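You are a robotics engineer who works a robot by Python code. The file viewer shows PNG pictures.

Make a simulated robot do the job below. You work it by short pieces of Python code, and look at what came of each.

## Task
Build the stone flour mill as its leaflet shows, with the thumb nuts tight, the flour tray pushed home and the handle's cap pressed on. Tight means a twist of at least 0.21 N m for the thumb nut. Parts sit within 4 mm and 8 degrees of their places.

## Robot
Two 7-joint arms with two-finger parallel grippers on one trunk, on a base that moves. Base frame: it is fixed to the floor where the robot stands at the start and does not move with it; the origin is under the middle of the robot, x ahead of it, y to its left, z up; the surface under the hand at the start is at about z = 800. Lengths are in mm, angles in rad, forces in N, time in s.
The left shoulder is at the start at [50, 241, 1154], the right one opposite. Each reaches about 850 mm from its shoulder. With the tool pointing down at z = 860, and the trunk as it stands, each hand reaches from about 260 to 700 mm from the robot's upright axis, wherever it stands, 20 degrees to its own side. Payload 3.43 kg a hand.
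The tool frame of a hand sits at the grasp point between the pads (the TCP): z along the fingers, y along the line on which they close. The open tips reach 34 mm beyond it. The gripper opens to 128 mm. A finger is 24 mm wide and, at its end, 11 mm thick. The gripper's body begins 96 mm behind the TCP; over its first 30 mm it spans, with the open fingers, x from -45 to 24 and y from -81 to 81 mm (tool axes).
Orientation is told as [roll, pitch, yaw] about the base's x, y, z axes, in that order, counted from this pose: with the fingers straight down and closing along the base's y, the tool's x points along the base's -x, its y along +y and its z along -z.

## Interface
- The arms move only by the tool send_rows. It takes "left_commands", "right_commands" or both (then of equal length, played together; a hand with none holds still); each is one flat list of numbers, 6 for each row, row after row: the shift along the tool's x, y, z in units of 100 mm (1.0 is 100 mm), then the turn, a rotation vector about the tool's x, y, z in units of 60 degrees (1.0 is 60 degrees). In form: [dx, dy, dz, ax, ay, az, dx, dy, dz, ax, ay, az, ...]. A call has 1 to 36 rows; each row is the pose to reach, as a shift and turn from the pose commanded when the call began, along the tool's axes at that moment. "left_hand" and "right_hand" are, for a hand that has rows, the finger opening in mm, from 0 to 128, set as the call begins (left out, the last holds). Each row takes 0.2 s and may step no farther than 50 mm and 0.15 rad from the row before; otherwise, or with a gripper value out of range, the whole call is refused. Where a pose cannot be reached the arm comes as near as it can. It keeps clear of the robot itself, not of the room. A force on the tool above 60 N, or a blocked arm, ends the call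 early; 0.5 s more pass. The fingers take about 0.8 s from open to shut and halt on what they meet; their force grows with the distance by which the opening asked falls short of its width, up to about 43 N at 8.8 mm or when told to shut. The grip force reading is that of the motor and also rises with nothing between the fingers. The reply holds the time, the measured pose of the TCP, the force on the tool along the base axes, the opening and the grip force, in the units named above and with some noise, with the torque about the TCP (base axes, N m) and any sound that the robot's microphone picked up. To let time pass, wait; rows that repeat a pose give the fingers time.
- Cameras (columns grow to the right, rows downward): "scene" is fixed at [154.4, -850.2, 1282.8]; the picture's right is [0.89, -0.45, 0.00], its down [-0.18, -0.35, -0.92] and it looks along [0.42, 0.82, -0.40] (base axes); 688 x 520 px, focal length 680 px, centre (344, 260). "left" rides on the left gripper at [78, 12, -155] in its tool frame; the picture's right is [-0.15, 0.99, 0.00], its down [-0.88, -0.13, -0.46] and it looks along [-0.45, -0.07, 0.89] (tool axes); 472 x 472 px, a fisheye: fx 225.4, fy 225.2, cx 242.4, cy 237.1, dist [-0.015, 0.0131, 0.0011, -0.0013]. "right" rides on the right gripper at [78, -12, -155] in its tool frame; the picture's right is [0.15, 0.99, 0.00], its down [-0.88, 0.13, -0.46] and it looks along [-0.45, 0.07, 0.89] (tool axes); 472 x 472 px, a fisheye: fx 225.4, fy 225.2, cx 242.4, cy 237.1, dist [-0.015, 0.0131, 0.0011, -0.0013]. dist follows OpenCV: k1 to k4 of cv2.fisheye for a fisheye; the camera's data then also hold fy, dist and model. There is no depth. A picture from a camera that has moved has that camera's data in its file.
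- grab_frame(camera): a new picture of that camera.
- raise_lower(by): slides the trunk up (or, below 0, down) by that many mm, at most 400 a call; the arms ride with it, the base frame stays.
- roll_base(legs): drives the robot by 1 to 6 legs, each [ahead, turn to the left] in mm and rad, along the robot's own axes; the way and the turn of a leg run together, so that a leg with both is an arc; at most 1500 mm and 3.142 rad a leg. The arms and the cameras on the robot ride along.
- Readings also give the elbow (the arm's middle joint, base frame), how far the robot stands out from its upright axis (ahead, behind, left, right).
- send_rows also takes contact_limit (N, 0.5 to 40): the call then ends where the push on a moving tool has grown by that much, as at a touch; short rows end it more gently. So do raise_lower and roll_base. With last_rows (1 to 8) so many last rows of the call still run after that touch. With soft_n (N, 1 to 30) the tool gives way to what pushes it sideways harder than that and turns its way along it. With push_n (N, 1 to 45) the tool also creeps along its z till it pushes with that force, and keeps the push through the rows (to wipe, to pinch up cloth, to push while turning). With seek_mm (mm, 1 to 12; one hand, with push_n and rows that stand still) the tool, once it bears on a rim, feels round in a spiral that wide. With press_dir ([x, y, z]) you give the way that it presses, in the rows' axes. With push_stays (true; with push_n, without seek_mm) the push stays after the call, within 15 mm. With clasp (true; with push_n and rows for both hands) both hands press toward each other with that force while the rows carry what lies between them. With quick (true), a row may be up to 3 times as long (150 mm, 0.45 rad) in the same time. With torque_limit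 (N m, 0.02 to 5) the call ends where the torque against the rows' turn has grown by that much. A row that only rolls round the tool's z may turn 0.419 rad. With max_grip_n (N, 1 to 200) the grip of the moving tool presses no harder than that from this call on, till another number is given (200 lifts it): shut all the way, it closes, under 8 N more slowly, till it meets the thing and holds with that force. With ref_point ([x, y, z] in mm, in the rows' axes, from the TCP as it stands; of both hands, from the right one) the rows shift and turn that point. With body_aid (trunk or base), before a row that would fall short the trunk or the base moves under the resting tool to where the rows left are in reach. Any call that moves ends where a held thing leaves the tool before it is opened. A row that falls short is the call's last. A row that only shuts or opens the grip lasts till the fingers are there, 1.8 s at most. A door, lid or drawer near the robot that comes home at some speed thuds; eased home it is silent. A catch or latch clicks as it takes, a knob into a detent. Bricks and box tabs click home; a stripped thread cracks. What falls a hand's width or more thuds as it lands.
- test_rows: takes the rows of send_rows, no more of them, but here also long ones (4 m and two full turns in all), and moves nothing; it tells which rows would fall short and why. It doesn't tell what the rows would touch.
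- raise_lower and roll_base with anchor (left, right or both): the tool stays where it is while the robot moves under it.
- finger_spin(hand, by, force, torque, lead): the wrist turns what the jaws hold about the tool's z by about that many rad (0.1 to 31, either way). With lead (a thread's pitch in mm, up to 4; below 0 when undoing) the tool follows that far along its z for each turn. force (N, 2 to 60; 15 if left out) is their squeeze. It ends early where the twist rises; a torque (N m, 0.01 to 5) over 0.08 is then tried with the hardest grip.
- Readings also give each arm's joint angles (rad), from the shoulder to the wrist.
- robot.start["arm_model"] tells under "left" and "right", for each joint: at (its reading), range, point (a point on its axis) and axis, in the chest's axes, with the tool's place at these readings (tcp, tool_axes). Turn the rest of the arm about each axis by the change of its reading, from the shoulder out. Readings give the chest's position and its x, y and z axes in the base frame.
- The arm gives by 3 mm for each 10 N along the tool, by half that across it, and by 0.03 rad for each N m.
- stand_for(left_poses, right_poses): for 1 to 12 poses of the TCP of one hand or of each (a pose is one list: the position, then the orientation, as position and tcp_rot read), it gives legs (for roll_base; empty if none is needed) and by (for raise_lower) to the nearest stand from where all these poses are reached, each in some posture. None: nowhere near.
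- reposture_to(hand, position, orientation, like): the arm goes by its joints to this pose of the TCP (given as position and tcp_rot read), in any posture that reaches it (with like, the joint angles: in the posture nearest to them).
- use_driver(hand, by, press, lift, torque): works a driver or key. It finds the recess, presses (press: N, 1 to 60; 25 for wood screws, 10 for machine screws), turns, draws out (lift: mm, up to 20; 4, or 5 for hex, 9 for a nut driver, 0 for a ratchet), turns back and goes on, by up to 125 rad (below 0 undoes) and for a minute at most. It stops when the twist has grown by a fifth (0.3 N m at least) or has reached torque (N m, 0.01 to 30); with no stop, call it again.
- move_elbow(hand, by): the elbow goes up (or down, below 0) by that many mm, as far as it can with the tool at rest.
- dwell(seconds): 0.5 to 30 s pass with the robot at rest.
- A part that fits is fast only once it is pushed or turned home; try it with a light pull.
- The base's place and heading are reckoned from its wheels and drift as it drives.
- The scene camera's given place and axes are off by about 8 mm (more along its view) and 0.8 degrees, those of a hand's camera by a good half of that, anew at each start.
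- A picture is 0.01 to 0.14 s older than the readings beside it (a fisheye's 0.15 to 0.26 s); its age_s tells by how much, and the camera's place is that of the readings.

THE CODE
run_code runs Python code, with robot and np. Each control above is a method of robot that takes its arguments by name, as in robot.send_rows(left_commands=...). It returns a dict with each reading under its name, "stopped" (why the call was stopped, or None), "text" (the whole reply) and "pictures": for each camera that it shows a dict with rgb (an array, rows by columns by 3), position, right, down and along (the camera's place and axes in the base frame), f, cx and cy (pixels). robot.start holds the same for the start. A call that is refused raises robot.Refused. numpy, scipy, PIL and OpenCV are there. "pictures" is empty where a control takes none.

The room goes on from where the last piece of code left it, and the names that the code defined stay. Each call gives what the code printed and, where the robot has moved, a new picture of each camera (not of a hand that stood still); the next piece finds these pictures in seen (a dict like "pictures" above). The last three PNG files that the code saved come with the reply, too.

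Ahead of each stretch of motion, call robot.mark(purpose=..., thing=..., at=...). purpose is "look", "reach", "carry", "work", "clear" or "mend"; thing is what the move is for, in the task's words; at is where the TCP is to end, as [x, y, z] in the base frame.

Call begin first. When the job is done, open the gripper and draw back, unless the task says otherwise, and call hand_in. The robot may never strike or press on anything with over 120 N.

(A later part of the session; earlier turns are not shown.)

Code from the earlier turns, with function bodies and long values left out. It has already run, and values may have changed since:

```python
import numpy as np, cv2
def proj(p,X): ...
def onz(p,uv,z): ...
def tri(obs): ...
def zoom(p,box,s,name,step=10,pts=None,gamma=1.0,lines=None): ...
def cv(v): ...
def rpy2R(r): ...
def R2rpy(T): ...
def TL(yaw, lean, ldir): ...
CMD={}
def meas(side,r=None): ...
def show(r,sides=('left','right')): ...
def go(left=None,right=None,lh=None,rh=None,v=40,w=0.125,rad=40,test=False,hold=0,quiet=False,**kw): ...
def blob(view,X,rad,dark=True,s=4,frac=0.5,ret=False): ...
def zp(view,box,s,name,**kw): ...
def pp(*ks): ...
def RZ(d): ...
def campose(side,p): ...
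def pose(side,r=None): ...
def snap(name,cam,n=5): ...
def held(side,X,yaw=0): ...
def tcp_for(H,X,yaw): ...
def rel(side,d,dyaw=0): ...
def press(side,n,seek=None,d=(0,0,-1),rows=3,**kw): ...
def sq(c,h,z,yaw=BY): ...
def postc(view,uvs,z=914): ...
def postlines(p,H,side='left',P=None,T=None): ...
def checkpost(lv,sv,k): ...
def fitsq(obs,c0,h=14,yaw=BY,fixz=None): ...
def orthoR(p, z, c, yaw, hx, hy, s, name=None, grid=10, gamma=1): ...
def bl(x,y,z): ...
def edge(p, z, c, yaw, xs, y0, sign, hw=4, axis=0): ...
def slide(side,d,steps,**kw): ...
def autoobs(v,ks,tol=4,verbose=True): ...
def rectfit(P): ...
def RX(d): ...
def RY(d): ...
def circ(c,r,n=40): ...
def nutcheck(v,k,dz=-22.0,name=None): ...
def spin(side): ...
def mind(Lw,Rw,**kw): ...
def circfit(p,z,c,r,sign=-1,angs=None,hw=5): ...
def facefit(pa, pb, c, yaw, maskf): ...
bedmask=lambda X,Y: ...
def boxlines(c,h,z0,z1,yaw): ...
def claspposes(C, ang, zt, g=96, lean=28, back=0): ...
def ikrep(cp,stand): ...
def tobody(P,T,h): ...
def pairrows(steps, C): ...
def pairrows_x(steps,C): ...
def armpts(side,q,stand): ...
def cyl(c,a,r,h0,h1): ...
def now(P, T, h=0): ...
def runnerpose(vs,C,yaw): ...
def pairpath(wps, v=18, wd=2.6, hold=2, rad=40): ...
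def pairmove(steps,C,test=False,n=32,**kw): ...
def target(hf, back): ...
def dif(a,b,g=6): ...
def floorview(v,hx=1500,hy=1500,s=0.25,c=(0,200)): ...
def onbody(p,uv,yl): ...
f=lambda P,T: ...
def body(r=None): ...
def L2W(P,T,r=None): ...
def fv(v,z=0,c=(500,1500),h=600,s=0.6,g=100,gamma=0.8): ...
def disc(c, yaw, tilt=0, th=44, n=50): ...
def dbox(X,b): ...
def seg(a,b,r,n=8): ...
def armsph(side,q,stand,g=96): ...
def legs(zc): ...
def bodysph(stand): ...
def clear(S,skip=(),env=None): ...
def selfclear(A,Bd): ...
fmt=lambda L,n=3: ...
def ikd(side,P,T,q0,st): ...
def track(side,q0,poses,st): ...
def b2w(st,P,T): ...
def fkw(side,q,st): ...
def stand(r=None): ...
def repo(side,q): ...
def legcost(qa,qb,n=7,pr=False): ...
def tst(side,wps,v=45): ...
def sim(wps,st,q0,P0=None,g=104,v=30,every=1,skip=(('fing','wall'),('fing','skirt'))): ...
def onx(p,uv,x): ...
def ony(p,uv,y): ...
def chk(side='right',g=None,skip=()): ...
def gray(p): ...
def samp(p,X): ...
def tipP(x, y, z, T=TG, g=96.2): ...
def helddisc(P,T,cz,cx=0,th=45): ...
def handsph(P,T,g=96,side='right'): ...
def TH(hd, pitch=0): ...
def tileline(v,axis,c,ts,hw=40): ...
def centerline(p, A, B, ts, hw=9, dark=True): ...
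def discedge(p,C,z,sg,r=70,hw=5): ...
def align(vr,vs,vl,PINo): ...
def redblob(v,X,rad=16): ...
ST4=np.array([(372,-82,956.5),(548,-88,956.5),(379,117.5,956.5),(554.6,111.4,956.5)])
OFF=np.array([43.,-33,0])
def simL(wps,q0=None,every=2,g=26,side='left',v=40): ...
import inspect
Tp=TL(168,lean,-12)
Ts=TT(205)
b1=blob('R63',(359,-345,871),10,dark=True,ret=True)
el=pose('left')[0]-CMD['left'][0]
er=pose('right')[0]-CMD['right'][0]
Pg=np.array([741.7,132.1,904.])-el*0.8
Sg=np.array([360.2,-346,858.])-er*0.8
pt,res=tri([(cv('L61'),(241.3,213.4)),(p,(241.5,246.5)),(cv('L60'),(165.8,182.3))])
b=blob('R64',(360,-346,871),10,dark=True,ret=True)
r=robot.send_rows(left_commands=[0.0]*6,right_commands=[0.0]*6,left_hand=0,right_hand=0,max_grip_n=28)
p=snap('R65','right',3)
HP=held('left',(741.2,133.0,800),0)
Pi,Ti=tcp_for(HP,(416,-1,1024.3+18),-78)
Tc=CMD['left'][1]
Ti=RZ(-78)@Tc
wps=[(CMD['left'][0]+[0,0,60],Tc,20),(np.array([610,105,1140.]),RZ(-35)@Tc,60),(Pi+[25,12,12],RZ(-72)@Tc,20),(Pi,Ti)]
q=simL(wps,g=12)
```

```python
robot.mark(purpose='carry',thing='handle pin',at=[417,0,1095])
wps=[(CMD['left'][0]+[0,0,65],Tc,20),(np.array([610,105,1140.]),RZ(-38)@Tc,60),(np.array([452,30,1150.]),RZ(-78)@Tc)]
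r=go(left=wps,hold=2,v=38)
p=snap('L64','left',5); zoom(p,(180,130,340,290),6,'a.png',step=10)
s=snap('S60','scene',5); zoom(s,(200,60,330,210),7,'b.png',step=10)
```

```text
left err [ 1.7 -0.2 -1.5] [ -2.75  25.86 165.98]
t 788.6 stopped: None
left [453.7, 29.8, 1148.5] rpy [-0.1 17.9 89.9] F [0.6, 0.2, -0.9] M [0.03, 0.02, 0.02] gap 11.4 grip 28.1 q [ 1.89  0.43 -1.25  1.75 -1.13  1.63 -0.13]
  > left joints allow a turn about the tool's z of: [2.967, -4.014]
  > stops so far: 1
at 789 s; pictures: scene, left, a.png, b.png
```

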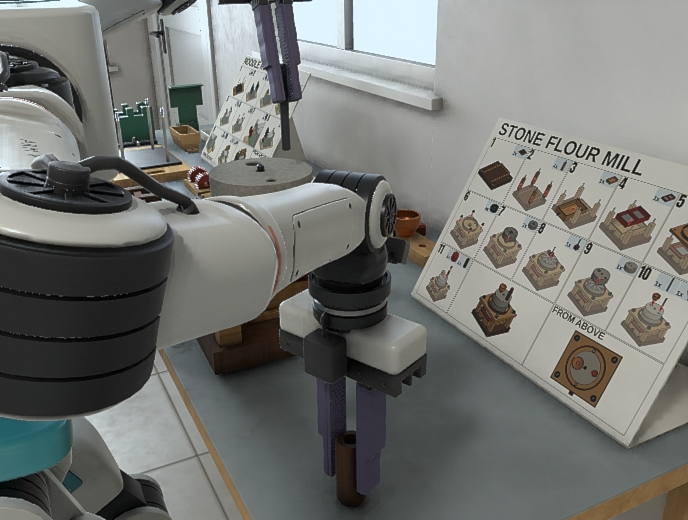

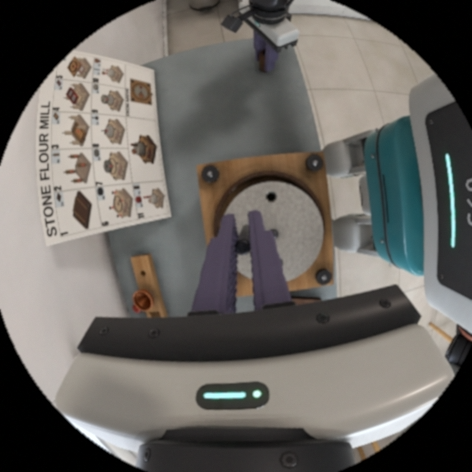

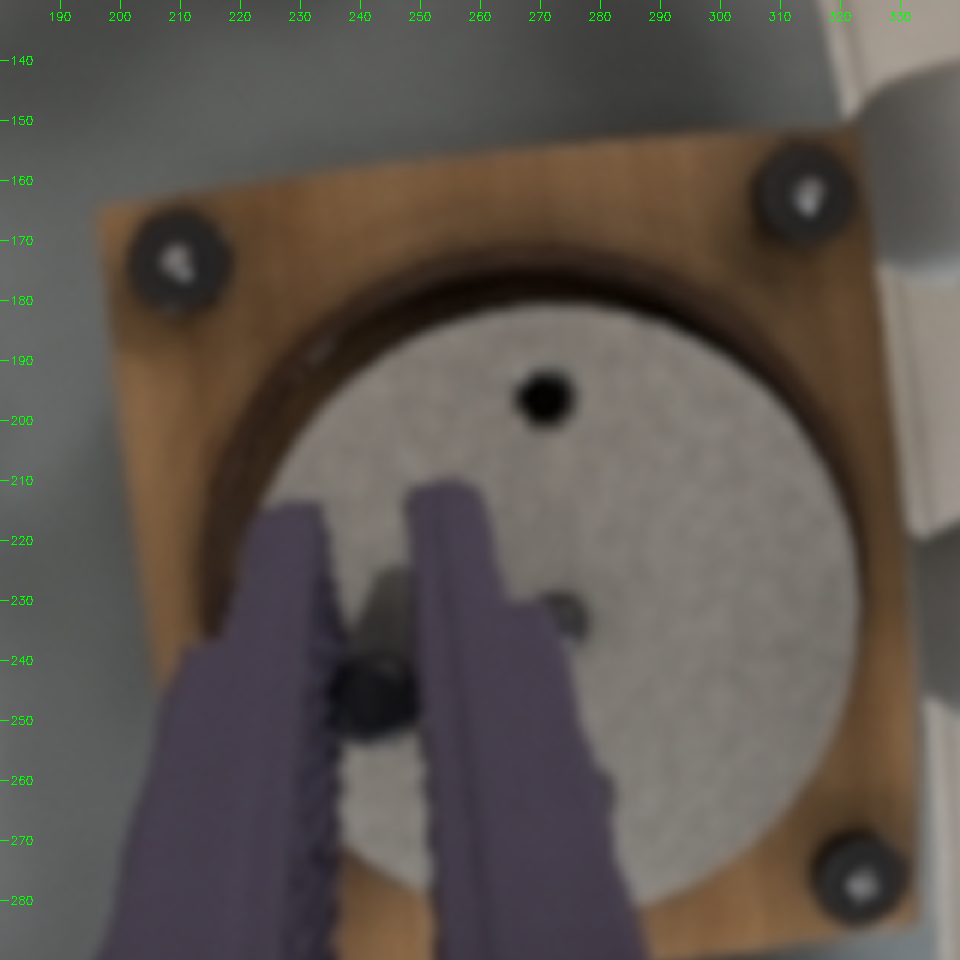

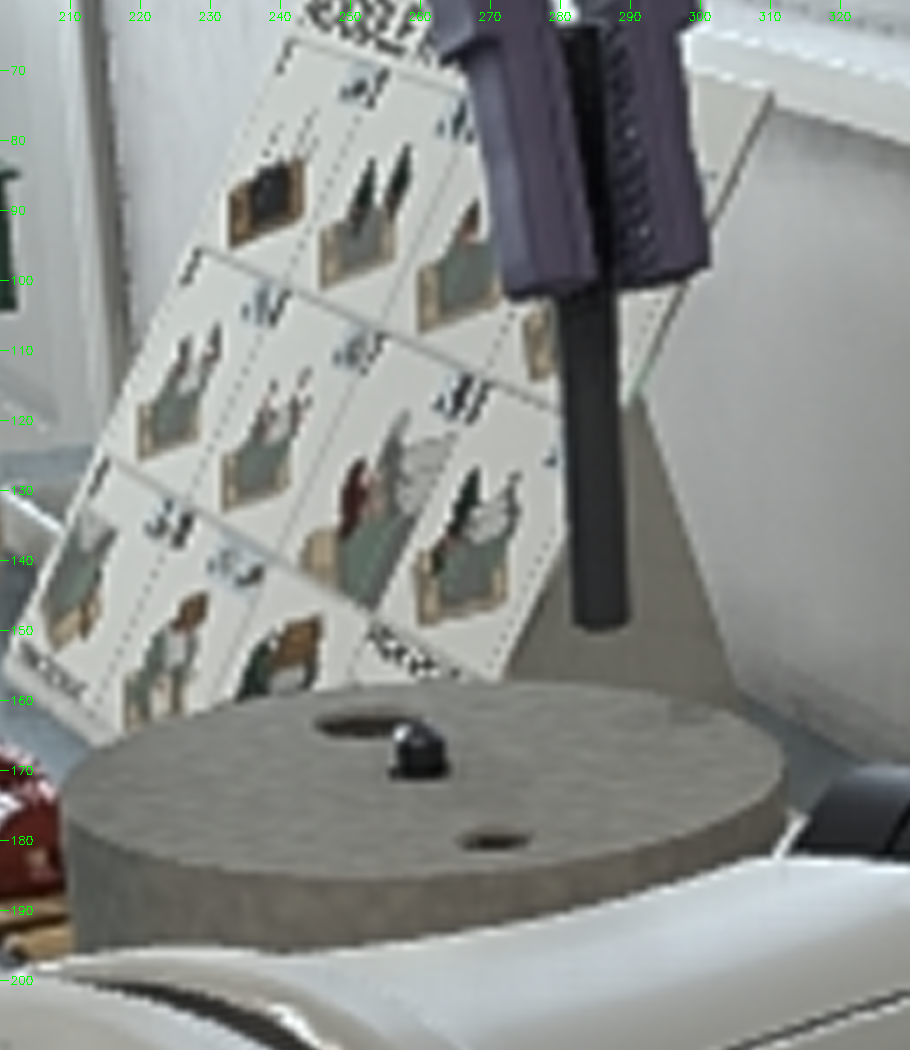

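```python
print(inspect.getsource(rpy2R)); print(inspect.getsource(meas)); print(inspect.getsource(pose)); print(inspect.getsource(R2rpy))
import dis,types
used=set()
for k,f in list(globals().items()):
    if isinstance(f,types.FunctionType):
        def walk(c):
            for i in dis.get_instructions(c):
                if i.opname=='LOAD_GLOBAL': used.add(i.argval)
            for x in c.co_consts:
                if isinstance(x,types.CodeType): walk(x)
        walk(f.__code__)
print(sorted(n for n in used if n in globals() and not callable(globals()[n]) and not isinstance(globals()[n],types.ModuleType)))
```

```text
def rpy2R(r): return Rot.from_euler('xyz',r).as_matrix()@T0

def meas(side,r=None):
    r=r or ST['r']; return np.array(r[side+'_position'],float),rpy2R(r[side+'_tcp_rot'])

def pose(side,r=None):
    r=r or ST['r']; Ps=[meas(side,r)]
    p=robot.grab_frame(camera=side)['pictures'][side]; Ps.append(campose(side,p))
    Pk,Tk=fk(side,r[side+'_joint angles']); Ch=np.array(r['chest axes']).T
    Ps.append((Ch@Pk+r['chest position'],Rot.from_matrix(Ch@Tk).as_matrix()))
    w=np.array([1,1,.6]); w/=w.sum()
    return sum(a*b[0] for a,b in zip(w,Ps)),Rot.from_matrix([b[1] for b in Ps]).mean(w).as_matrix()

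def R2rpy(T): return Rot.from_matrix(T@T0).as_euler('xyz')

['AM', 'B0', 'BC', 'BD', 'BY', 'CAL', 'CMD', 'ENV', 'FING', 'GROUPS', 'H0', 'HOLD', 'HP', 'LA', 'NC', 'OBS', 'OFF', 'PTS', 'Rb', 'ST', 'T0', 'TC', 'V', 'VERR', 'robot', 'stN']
at 789 s; pictures: none, as the robot has not moved
```

```python
T0=np.diag([-1.,1,-1])
HPIN=HP
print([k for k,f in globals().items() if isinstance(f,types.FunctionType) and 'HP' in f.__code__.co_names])
print(HPIN[0], pose('left'), CMD['left'])
p=snap('L64','left',6); p=cv('L64')
hh=blob('L64',(418,0,1024.3),11,dark=True,ret=True); print('hole',hh)
print('runner',circfit(p,1024.3,(421,48),68,sign=-1,angs=np.arange(-130,-40,10)),circfit(p,1024.3,(421,48),68,sign=-1,angs=np.r_[np.arange(120,310,10)]))
for uv in((209.5,173.8),(314.6,162.5),(323.7,277.3)): print(onz(p,uv,ST4[0][2] if np.shape(ST4)[1]>2 else 965))
print(ST4)
```

```text
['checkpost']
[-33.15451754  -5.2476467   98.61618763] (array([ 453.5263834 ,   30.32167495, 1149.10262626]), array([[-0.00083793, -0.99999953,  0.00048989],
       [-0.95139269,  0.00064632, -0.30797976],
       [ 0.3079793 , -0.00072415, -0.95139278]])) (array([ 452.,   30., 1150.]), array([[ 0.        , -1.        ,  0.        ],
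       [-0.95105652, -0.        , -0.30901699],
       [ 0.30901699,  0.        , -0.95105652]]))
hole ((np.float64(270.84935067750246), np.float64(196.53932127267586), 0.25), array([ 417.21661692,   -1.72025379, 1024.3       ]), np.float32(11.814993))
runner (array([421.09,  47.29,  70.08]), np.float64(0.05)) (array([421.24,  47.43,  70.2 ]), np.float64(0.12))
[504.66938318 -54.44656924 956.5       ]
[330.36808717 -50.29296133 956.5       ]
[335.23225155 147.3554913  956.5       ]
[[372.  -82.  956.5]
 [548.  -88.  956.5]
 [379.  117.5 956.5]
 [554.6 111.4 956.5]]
at 789 s; pictures: none, as the robot has not moved
```

```python
s=cv('S60'); p=cv('L64')
hs=blob('S60',np.array([417.2,-1.7,1024.3])+OFF,12,dark=True,ret=True); print(hs)
OFS=hs[1]-np.array([417.2,-1.7,1024.3]); print('local offset',OFS)
P,T=pose('left'); B=P+T@HPIN[0]; print('pred bottom(800)',B, proj(s,B+OFS))
print(centerline(s,B+OFS,None,[1055,1065,1075,1090,1100],hw=11))
def ring(c,r,n=40):
    a=np.linspace(0,2*np.pi,n); return np.stack([c[0]+r*np.cos(a),c[1]+r*np.sin(a),np.full(n,c[2])],-1)
zoom(p,(225,212,265,260),18,'a.png',step=5,gamma=0.6,lines=[proj(p,ring(B+[0,0,4],6)),proj(p,ring(B+[0,0,118],6))])
zoom(s,(262,130,302,190),16,'b.png',step=5,lines=[proj(s,ring(B+OFS+[0,0,4],6)),proj(s,ring(hs[1],6.2))])
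```

```text
((np.float64(270.61624604305405), np.float64(180.22131254834653), 0.25), array([ 457.90393672,  -39.23262603, 1024.3       ]), np.float32(10.947795))
local offset [ 40.70393672 -37.53262603   0.        ]
pred bottom(800) [ 458.8501201    31.48945914 1045.07279208] [289.85543987 154.68839731]
(array([ 0.92650881, -0.37627307,  0.        ]), [(np.float64(-4.76), np.float64(10.8)), (np.float64(-4.75), np.float64(10.6)), (np.float64(-4.74), np.float64(11.0)), (np.float64(-1.87), np.float64(16.3)), (np.float64(-4.72), np.float64(10.7))])
at 789 s; pictures: a.png, b.png
```

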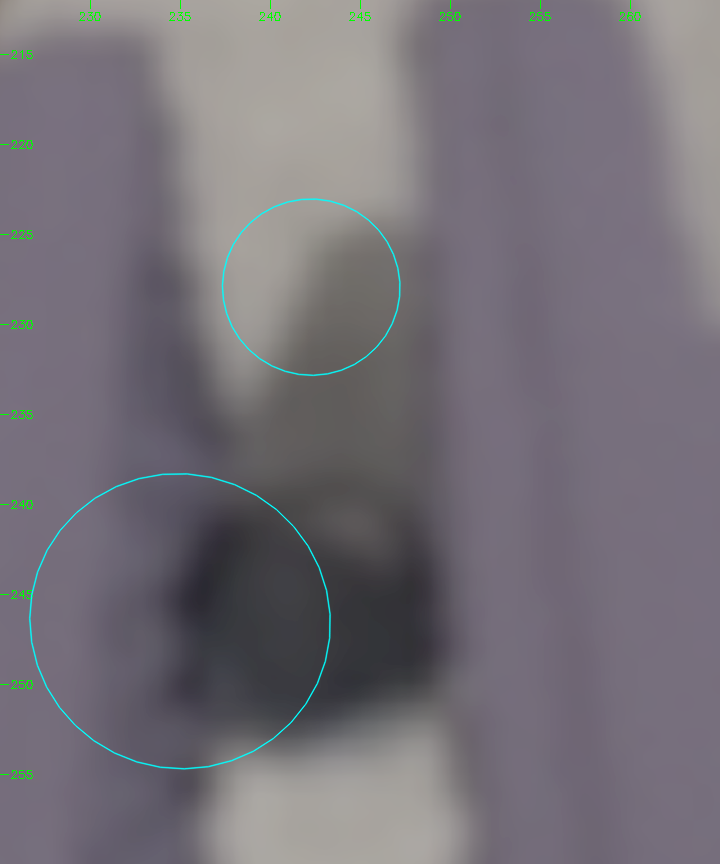

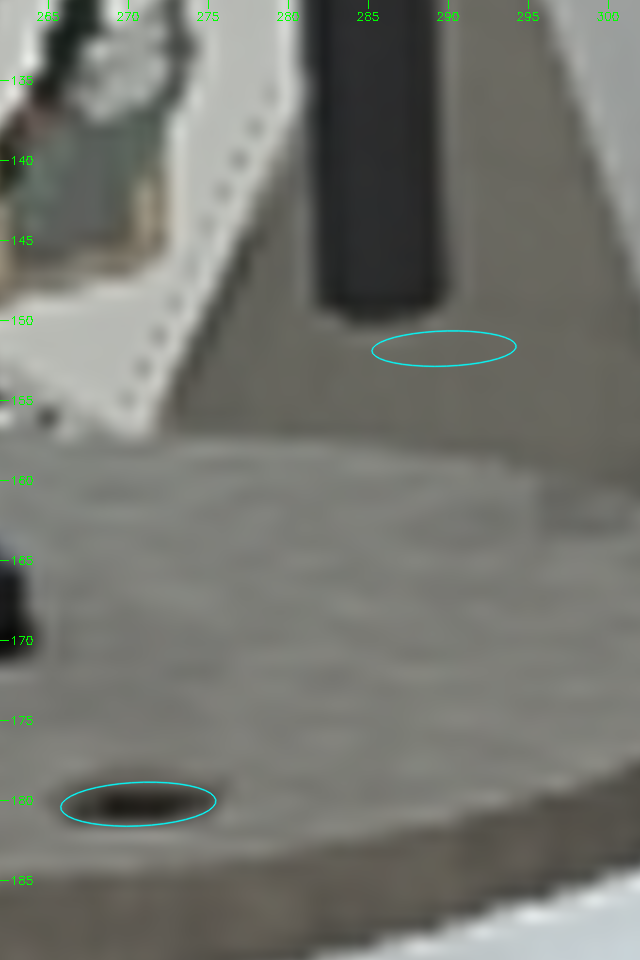

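```python
B=np.array([453.7,31.5,1052.9])
print(proj(p,B),proj(p,B+[0,0,110]),proj(s,B+OFS))
zoom(p,(225,212,265,260),14,'c.png',step=5,gamma=0.6,lines=[proj(p,ring(B,5.5)),proj(p,ring(B+[0,0,110],5.5))])
dB=B-P; el=P-CMD['left'][0]; print(dB,el)
Pi=np.array([417.2,-1.7,1024.3+7])-dB-el
Ti=CMD['left'][1]
r=go(left=[(Pi+[3,3,12],Ti,12),(Pi,Ti)],v=20,hold=2)
p=snap('L65','left',5); p=cv('L65'); s=snap('S61','scene',5); s=cv('S61')
P,T=pose('left'); B=P+dB; print(B)
zoom(p,(225,212,265,260),14,'a.png',step=5,gamma=0.6,lines=[proj(p,ring(B,5.5)),proj(p,ring((417.2,-1.7,1024.3),6))])
zoom(s,(252,150,292,190),18,'b.png',step=5)
print(centerline(s,hs[1],None,[1040,1050,1060,1075,1085],hw=11))
```

```text
[246.36628891 227.72235653] [242.07483231 245.55526731] [286.0114225  149.40131855]
[  0.1736166    1.17832505 -96.20262626] [ 1.5263834   0.32167495 -0.89737374]
left err [ 0.8  1.  -1. ] [ 0.12 -0.05  0.03]
t 790.1 stopped: None
left [416.3, -2.2, 1127.4] rpy [-0.1 17.9 90. ] F [-0.4, 0.2, -1.6] M [-0.01, 0.01, -0.03] gap 11.4 grip 28.0 q [ 1.89  0.37 -1.27  1.86 -1.16  1.55  0.02]
  > left joints allow a turn about the tool's z of: [3.142, -4.014]
  > stops so far: 1
[ 416.54329483   -1.32097768 1031.12529422]
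(array([ 0.93764131, -0.34760432,  0.        ]), [(np.float64(-0.02), np.float64(11.1)), (np.float64(-0.42), np.float64(11.1)), (np.float64(-0.08), np.float64(11.1)), (np.float64(-1.67), np.float64(13.6)), (np.float64(0.84), np.float64(13.1))])
at 790 s; pictures: scene, left, c.png, a.png, b.png
```

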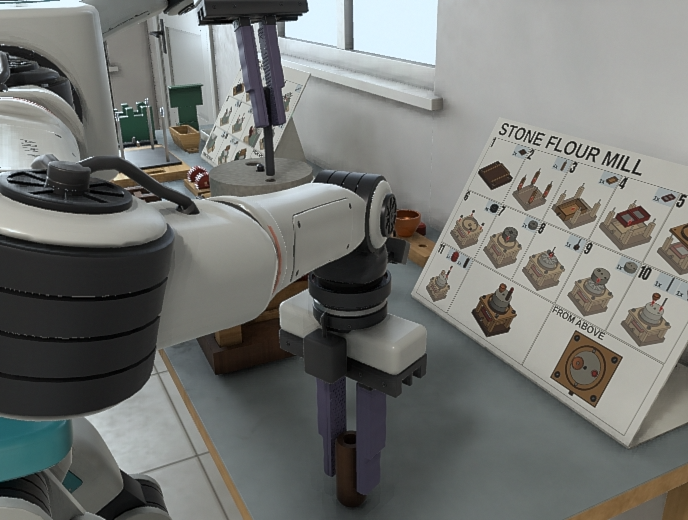

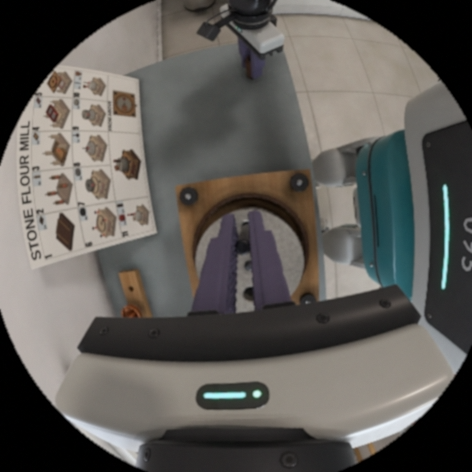

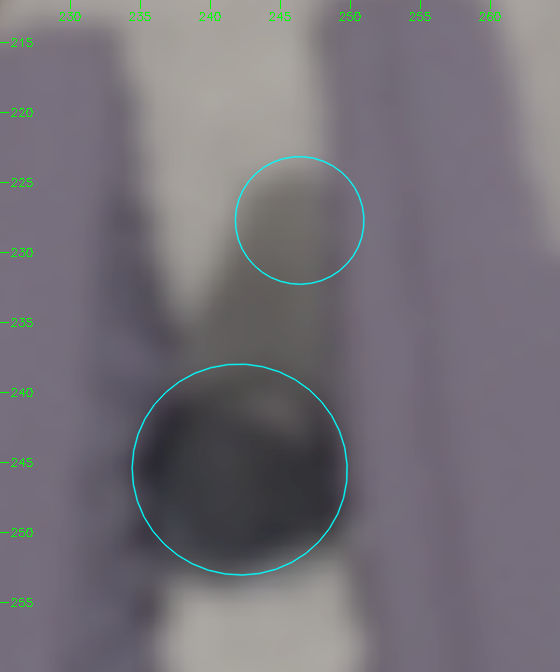

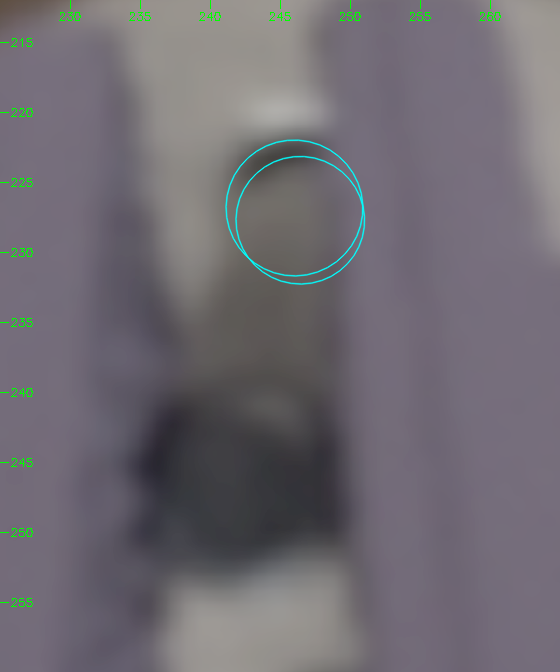

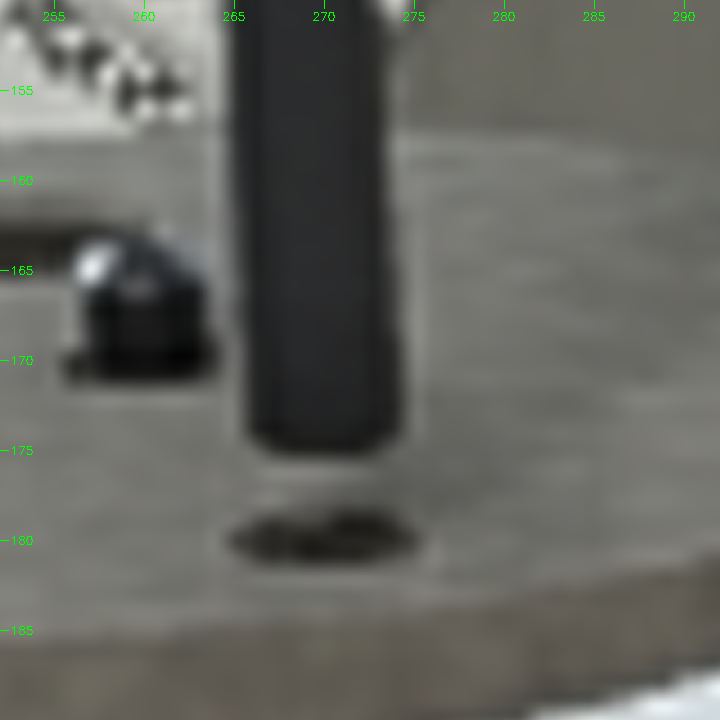

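```python
P1=CMD['left'][0]+[0.4,-1.0,-5]
r=go(left=[(P1,Ti,2),(P1+[0,0,-36],Ti)],v=5,contact_limit=6)
P,T=pose('left'); print(P+dB, r['text'][-600:])
s=snap('S62','scene',4); zoom(s,(235,110,305,195),10,'b.png',step=10)
```

```text
t 792.7 stopped: stopped in row 10 (left hand): the force on the tool changed by as much as was asked; the commanded pose now lies on the row's line, as far along as the tool got
left [417.5, -5.1, 1091.8] rpy [ 0.1 18.3 90.1] F [-0.2, -0.4, 1.0] M [-0.05, 0.06, 0.04] gap 11.4 grip 27.8 q [ 1.82  0.38 -1.31  1.93 -1.23  1.49  0.03]
  > left joints allow a turn about the tool's z of: [2.967, -4.189]
  > stops so far: 1
  > stopped in row 10 (left hand): the force on the tool changed by as much as was asked; the commanded pose now lies on the row's line, as far along as the tool got
[417.67624137  -3.89720394 995.12893024] t_joint angles: [1.59, 1.635, -1.862, 2.365, -1.766, 1.384, 0.323]
right_elbow: [134.6, -536.6, 1153.9]
left joints allow a turn about the tool's z of: [2.967, -4.189]
trunk travel left (down, up): [-331.0, 70.0]
robot x, y, heading: [78.2, 13.4, 0.006]
stands out: [405.0, 280.0, 400.0, 615.0]
chest position: [77.7, 17.8, 1159.4]
chest axes: [[0.9999, 0.0118, 0.0001], [-0.0118, 0.9999, 0.0001], [-0.0001, -0.0001, 1.0]]
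stops so far: 1
stopped in row 10 (left hand): the force on the tool changed by as much as was asked; the commanded pose now lies on the row's line, as far along as the tool got
at 793 s; pictures: scene, left, b.png
```

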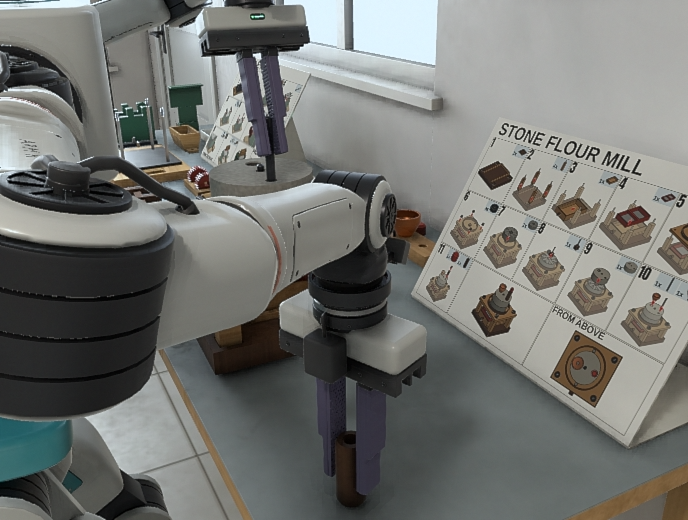

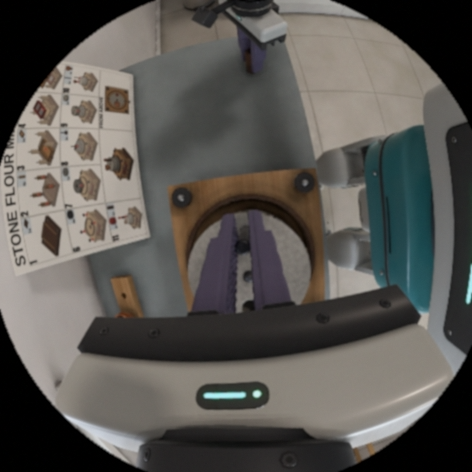

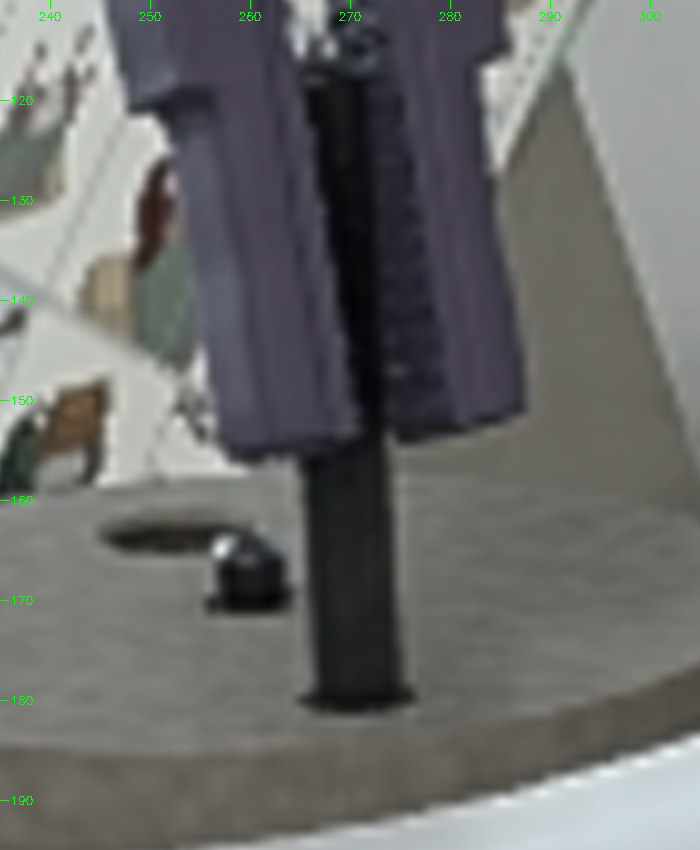

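```python
f0=blob('S62',np.array([424.5,87,1024.3])+OFS,16,dark=True,ret=True)
s=cv('S62'); c0=centerline(s,hs[1],None,[1030,1036,1044],hw=11); print(c0, CMD['left'][0])
robot.mark(purpose='work',thing='runner stone, turned by its handle pin to the leaflet position',at=[422,-4,1092])
P1=CMD['left'][0]+[4.8,0.8,-0.3]
r=go(left=[(P1,Ti)],v=2,hold=2)
s=snap('S63','scene',5); s=cv('S63'); print(centerline(s,hs[1]+[2,0,0],None,[1030,1036,1044],hw=11))
zoom(s,(235,110,305,195),10,'b.png',step=10)
```

```text
(array([ 0.93764131, -0.34760432,  0.        ]), [(np.float64(0.52), np.float64(11.1)), (np.float64(0.21), np.float64(10.9)), (np.float64(0.32), np.float64(11.2))]) [ 417.5   -5.1 1091.8]
left err [-3.7 -1.2 -1.1] [-0.22  0.71 -0.11]
t 794.0 stopped: None
left [418.6, -5.5, 1090.4] rpy [ 0.7 18.2 90.1] F [-5.6, -2.7, 0.7] M [-0.21, 0.41, 0.01] gap 11.4 grip 27.7 q [ 1.82  0.38 -1.32  1.91 -1.22  1.49  0.02]
  > left joints allow a turn about the tool's z of: [2.967, -4.189]
  > stops so far: 1
(array([ 0.93687168, -0.34967336,  0.        ]), [(np.float64(-1.08), np.float64(11.3)), (np.float64(-0.95), np.float64(11.0)), (np.float64(-1.2), np.float64(11.0))])
at 794 s; pictures: scene, b.png
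```

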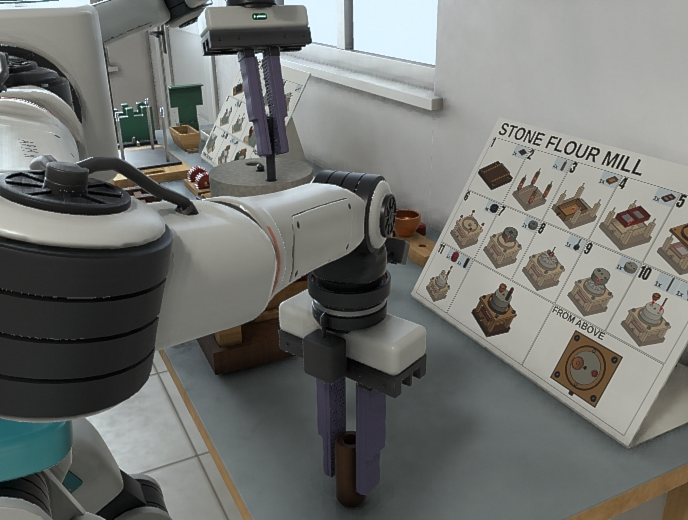

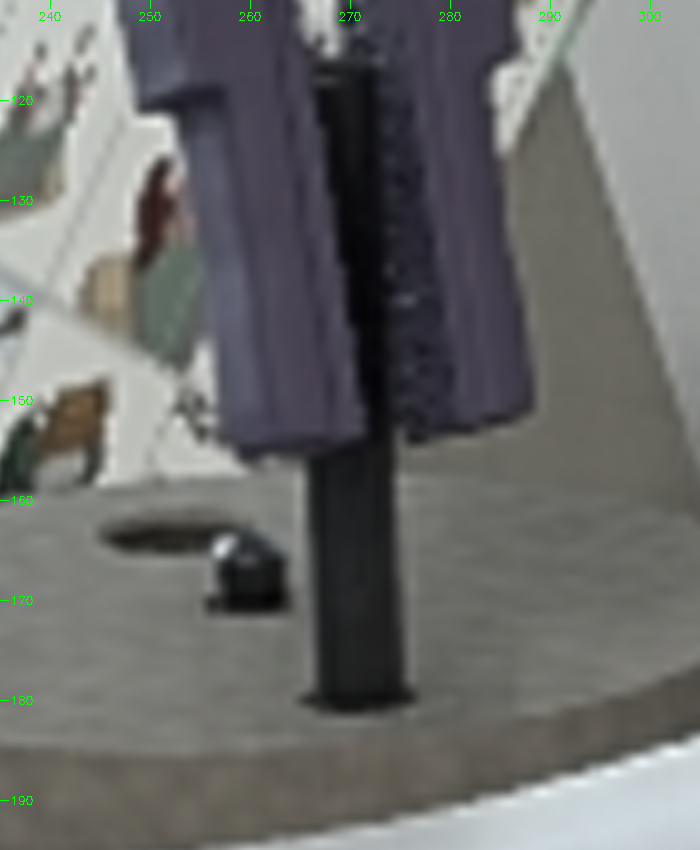

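```python
P1=CMD['left'][0]+[5.0,-0.8,0.5]
r=go(left=[(P1,Ti)],v=2,hold=2)
s=snap('S64','scene',5); s=cv('S64'); print(centerline(s,hs[1]+[2,0,0],None,[1030,1036,1044],hw=11))
f1=blob('S64',np.array([424.5,87,1024.3])+OFS,16,dark=True,ret=True); print(f0,f1)
zoom(s,(235,110,305,195),10,'b.png',step=10)
```

```text
left err [-6.   0.2  0.4] [ 0.06  1.36 -0.32]
t 795.3 stopped: None
left [421.3, -4.9, 1092.4] rpy [ 1.4 17.9 90.1] F [-9.9, -1.4, 1.7] M [-0.09, 0.68, 0.01] gap 11.4 grip 27.8 q [ 1.82  0.37 -1.32  1.89 -1.21  1.5   0.  ]
  > left joints allow a turn about the tool's z of: [2.967, -4.189]
  > stops so far: 1
(array([ 0.93687168, -0.34967336,  0.        ]), [(np.float64(0.43), np.float64(11.0)), (np.float64(0.65), np.float64(11.1)), (np.float64(0.99), np.float64(11.2))])
((np.float64(253.38037768722802), np.float64(163.87534370417313), 0.25), array([ 466.13621381,   47.90612861, 1024.3       ]), np.float32(19.439499)) ((np.float64(253.70382918128144), np.float64(164.0141318509366), 0.25), array([ 466.27637528,   46.97983589, 1024.3       ]), np.float32(20.04038))
at 795 s; pictures: scene, b.png
```

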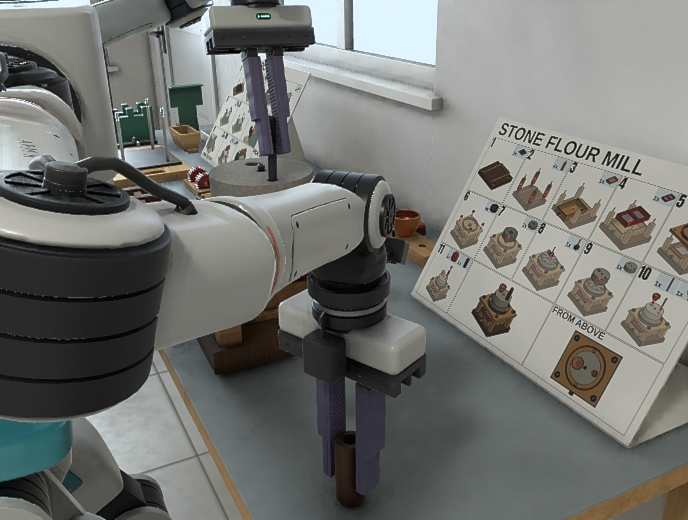

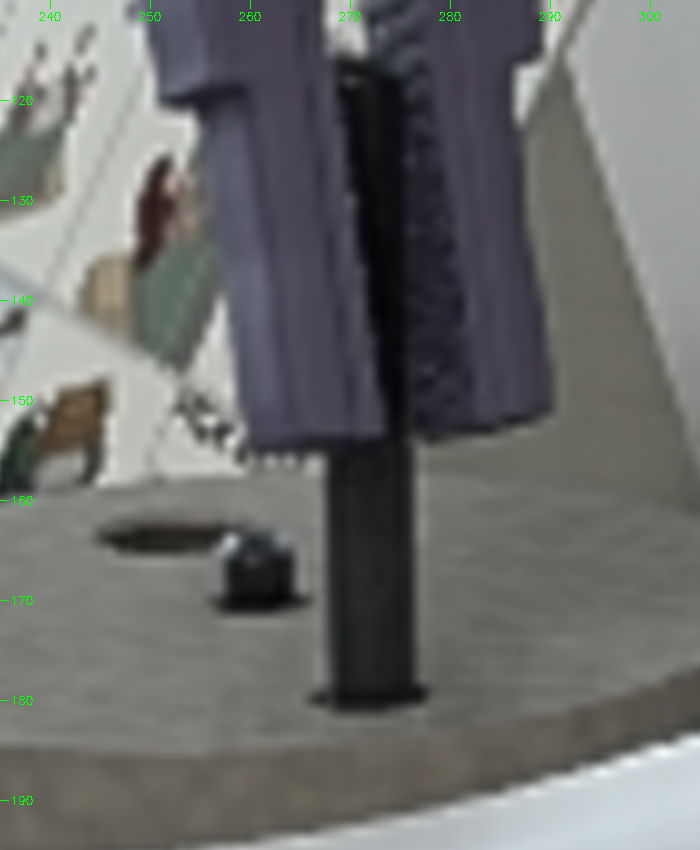

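```python
P1=CMD['left'][0]+[3.2,0,0]
r=go(left=[(P1,Ti)],v=2,hold=2)
s=snap('S65','scene',5); s=cv('S65'); print(centerline(s,hs[1]+[2,0,0],None,[1030,1036,1044],hw=11))
f2=blob('S65',np.array([424.5,87,1024.3])+OFS,16,dark=True,ret=True); print(f0,f2)
zoom(s,(235,110,305,195),10,'b.png',step=10)
p=snap('L66','left',5); p=cv('L66'); zoom(p,(170,160,340,330),6,'a.png',step=10)
print('runner',circfit(p,1024.3,(421,48),70,sign=-1,angs=np.r_[np.arange(150,225,8),np.arange(300,330,8)]))
```

```text
left err [-6.8 -1.5 -1.1] [ 0.07  1.36 -0.43]
t 796.4 stopped: None
left [423.7, -6.6, 1090.9] rpy [ 1.4 17.9 90. ] F [-10.0, -1.7, 1.4] M [-0.16, 0.65, 0.05] gap 11.5 grip 27.7 q [ 1.82  0.37 -1.32  1.88 -1.21  1.5  -0.01]
  > left joints allow a turn about the tool's z of: [2.967, -4.189]
  > stops so far: 1
(array([ 0.93687168, -0.34967336,  0.        ]), [(np.float64(3.09), np.float64(10.8)), (np.float64(3.21), np.float64(11.1)), (np.float64(3.55), np.float64(11.2))])
((np.float64(253.38037768722802), np.float64(163.87534370417313), 0.25), array([ 466.13621381,   47.90612861, 1024.3       ]), np.float32(19.439499)) ((np.float64(252.93091378592234), np.float64(164.03433930419527), 0.25), array([ 465.29669767,   47.41654127, 1024.3       ]), np.float32(20.04643))
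runner (array([421.84,  45.47,  69.94]), np.float64(0.08))
at 796 s; pictures: scene, b.png, a.png
```

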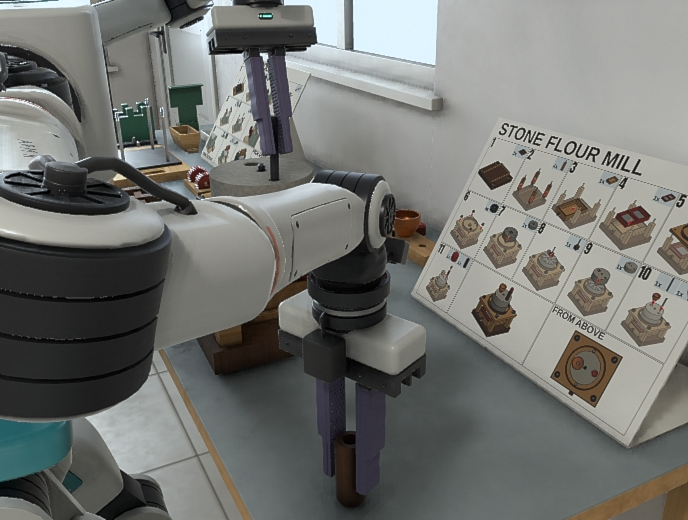

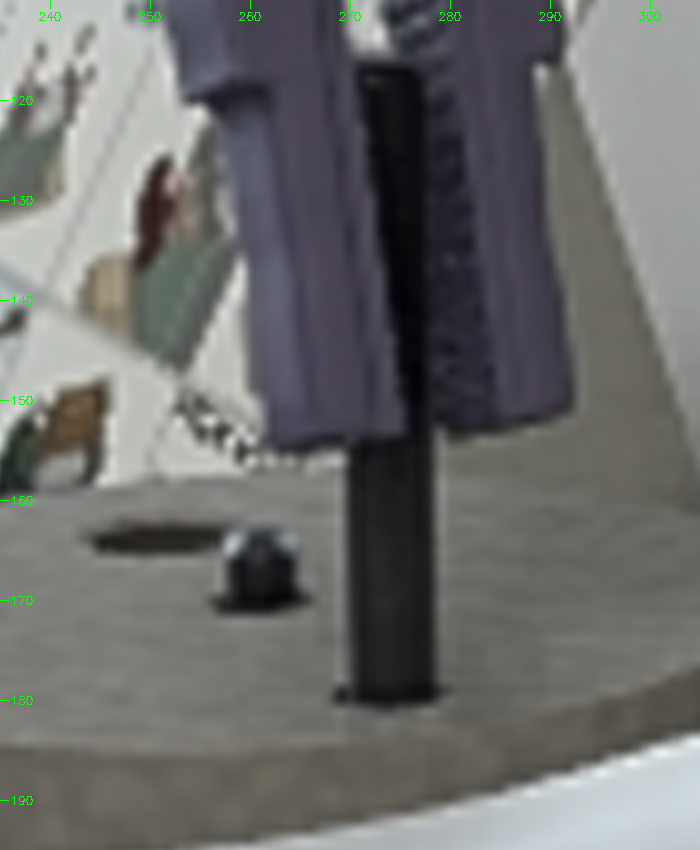

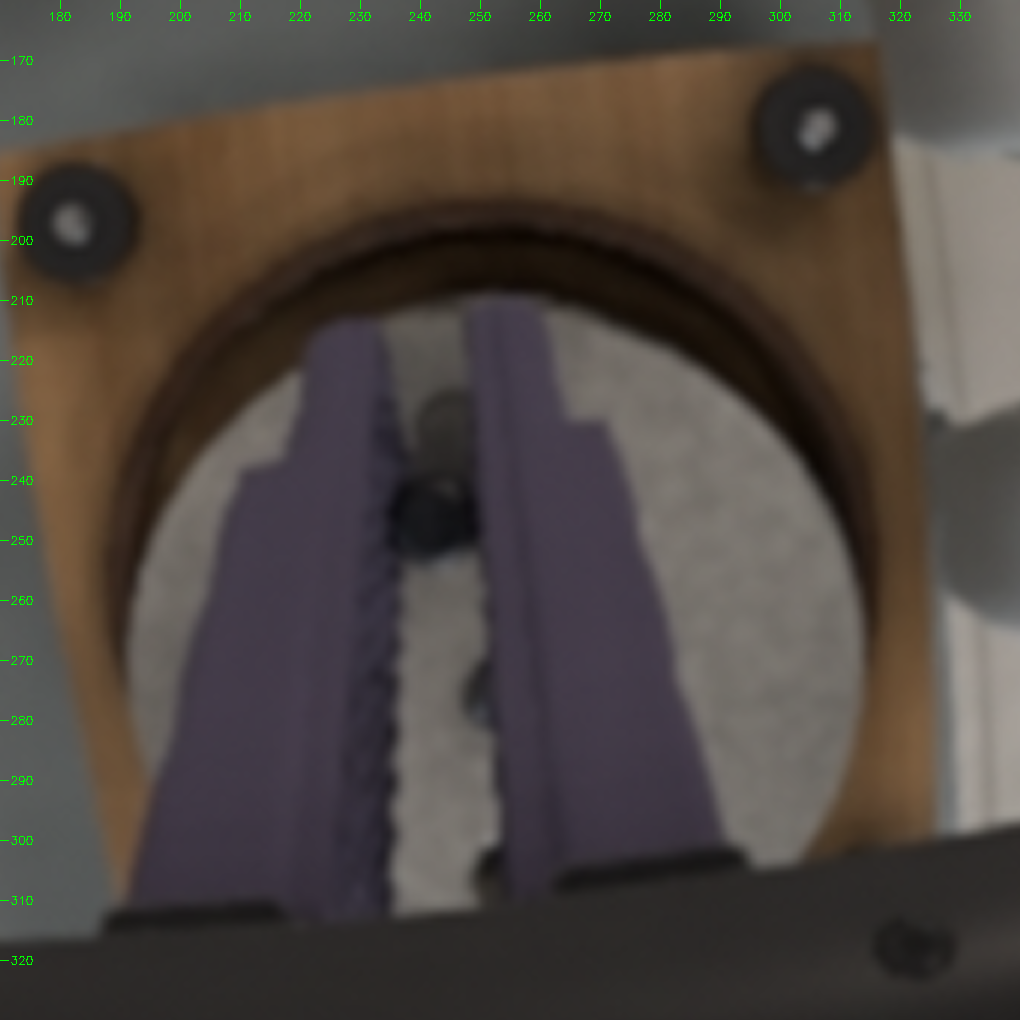

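```python
for z in(858,863,868):
    print(z,circfit(cv('L61'),z,(740,192.5),28.5,sign=-1,angs=np.arange(-20,150,10),hw=4),circfit(cv('L63'),z,(740,192.5),28.5,sign=-1,angs=np.arange(-40,190,10),hw=4),circfit(cv('L60'),z,(740,192.5),28.5,sign=-1,angs=np.arange(-60,90,10),hw=5))
Th=TL(174,18,-6); Hc=np.array([739.5,193,856.]); Hg=Hc-12*Th[:,2]; Ha=Hg-62*Th[:,2]
print(Hg,Ha)
Pn=np.array([422.5,-5.5,1091.])
wps=[(Pn+[0,28,50],Ti,25),(np.array([600,150,1120.]),RZ(40)@Ti,70),(Ha+[-12,0,30],Th,20),(Ha,Th)]
q=simL(wps+[(Hg,Th)],g=74)
```

```text
858 (array([739.83, 193.84,  29.03]), np.float64(0.09)) (array([738.48, 195.57,  28.88]), np.float64(0.13)) (array([734.05, 193.48,  34.66]), np.float64(1.29))
863 (array([739.99, 192.45,  28.52]), np.float64(0.05)) (array([739.13, 194.64,  28.19]), np.float64(0.2)) (array([739.45, 193.79,  29.67]), np.float64(0.38))
868 (array([740.14, 191.15,  28.  ]), np.float64(0.13)) (array([739.79, 192.74,  27.56]), np.float64(0.15)) (array([741.58, 194.48,  27.14]), np.float64(0.44))
[735.81211    193.38761286 867.4126782 ] [716.75801165 195.39027929 926.37818221]
[ 423.    3. 1106.] 0.0 [ 1.84  0.39 -1.3   1.88 -1.19  1.53 -0.01] [ 405.  362. 1243.] fing/stones:45 fing/mill:111 | upper/chest:75
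[ 450.   42. 1138.] 0.0 [ 1.88  0.49 -1.27  1.83 -1.16  1.6  -0.02] [ 389.  390. 1254.] fing/stones:78 fing/mill:144 | upper/chest:81
[ 514.   89. 1130.] 0.0 [ 1.87  0.58 -1.32  1.73 -1.25  1.61  0.02] [ 379.  414. 1245.] fing/stones:70 fing/leaf:120 | upper/chest:86
[ 576.  132. 1118.] 0.0 [ 1.85  0.62 -1.38  1.6  -1.34  1.59  0.08] [ 375.  424. 1238.] fing/stones:76 fing/mill:124 | upper/chest:88
[ 622.  159. 1082.] 0.0 [ 1.81  0.62 -1.45  1.52 -1.45  1.53  0.22] [ 378.  425. 1225.] fing/mill:101 fing/stones:103 | upper/chest:89
[ 658.  175. 1030.] 0.0 [ 1.74  0.6  -1.53  1.47 -1.57  1.44  0.42] [ 385.  420. 1206.] fing/mill:98 body/stones:114 | upper/chest:89
[693. 190. 975.] 0.0 [ 1.66  0.54 -1.59  1.35 -1.68  1.36  0.62] [ 397.  404. 1185.] fing/roll:81 cam/wall:108 | upper/chest:86
[721. 195. 914.] 0.0 [ 1.56  0.47 -1.63  1.19 -1.74  1.25  0.64] [ 408.  383. 1157.] fing/roll:50 cam/sill:71 | upper/chest:83
[736. 193. 867.] 0.0 [ 1.48  0.4  -1.65  1.06 -1.76  1.17  0.59] [ 414.  365. 1133.] fing/top:33 fing/roll:45 | upper/chest:81
at 796 s; pictures: none, as the robot has not moved
```

```python
robot.mark(purpose='clear',thing='handle pin',at=[422,22,1141])
r=go(left=[(Pn,Ti)],lh=76,v=8,hold=2,quiet=True)
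print(r['left_position'],[ (k,v) for k,v in r.items() if 'left' in k and ('open' in k or 'gap' in k or 'force' in k)])
robot.mark(purpose='reach',thing='hopper',at=[736,193,867])
Hc=np.array([739.6,193.3,856.]); Hg=Hc-12*Th[:,2]; Ha=Hg-62*Th[:,2]
wps=[(Pn+[0,28,52],Ti,25),(np.array([600,150,1120.]),RZ(40)@Ti,70),(Ha+[-12,0,30],Th,20),(Ha,Th)]
r=go(left=wps,hold=2)
p=snap('L67','left',5); zoom(p,(160,130,330,300),6,'a.png',step=10)
s=snap('S66','scene',5); zoom(s,(200,100,330,210),7,'b.png',step=10)
for z in(860,864,868): print(z,circfit(cv('L67'),z,(739.6,193.3),28.3,sign=-1,hw=4))
```

```text
[421.8, -4.5, 1090.6] [('left_contact_force', [0.5, -0.9, 0.4]), ('left_mean force', [-0.08, 0.38, -0.07]), ('left_finger_gap', 75.7), ('left_grip_force', 0.0)]
left err [0.5 1.9 1.2] [ 0.38 -0.03  0.13]
t 801.2 stopped: None
left [717.4, 197.6, 927.6] rpy [ -0.4  18.  174. ] F [-0.2, 0.6, 0.7] M [0.02, 0.03, 0.01] gap 75.7 grip 0.1 q [ 1.58  0.48 -1.61  1.23 -1.75  1.29  0.66]
  > left joints allow a turn about the tool's z of: [3.665, -2.269]
  > stops so far: 1
860 (array([739.26, 194.17,  28.46]), np.float64(0.29))
864 (array([739.3 , 193.9 ,  28.03]), np.float64(0.19))
868 (array([739.32, 193.62,  27.61]), np.float64(0.28))
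at 801 s; pictures: scene, left, a.png, b.png
```

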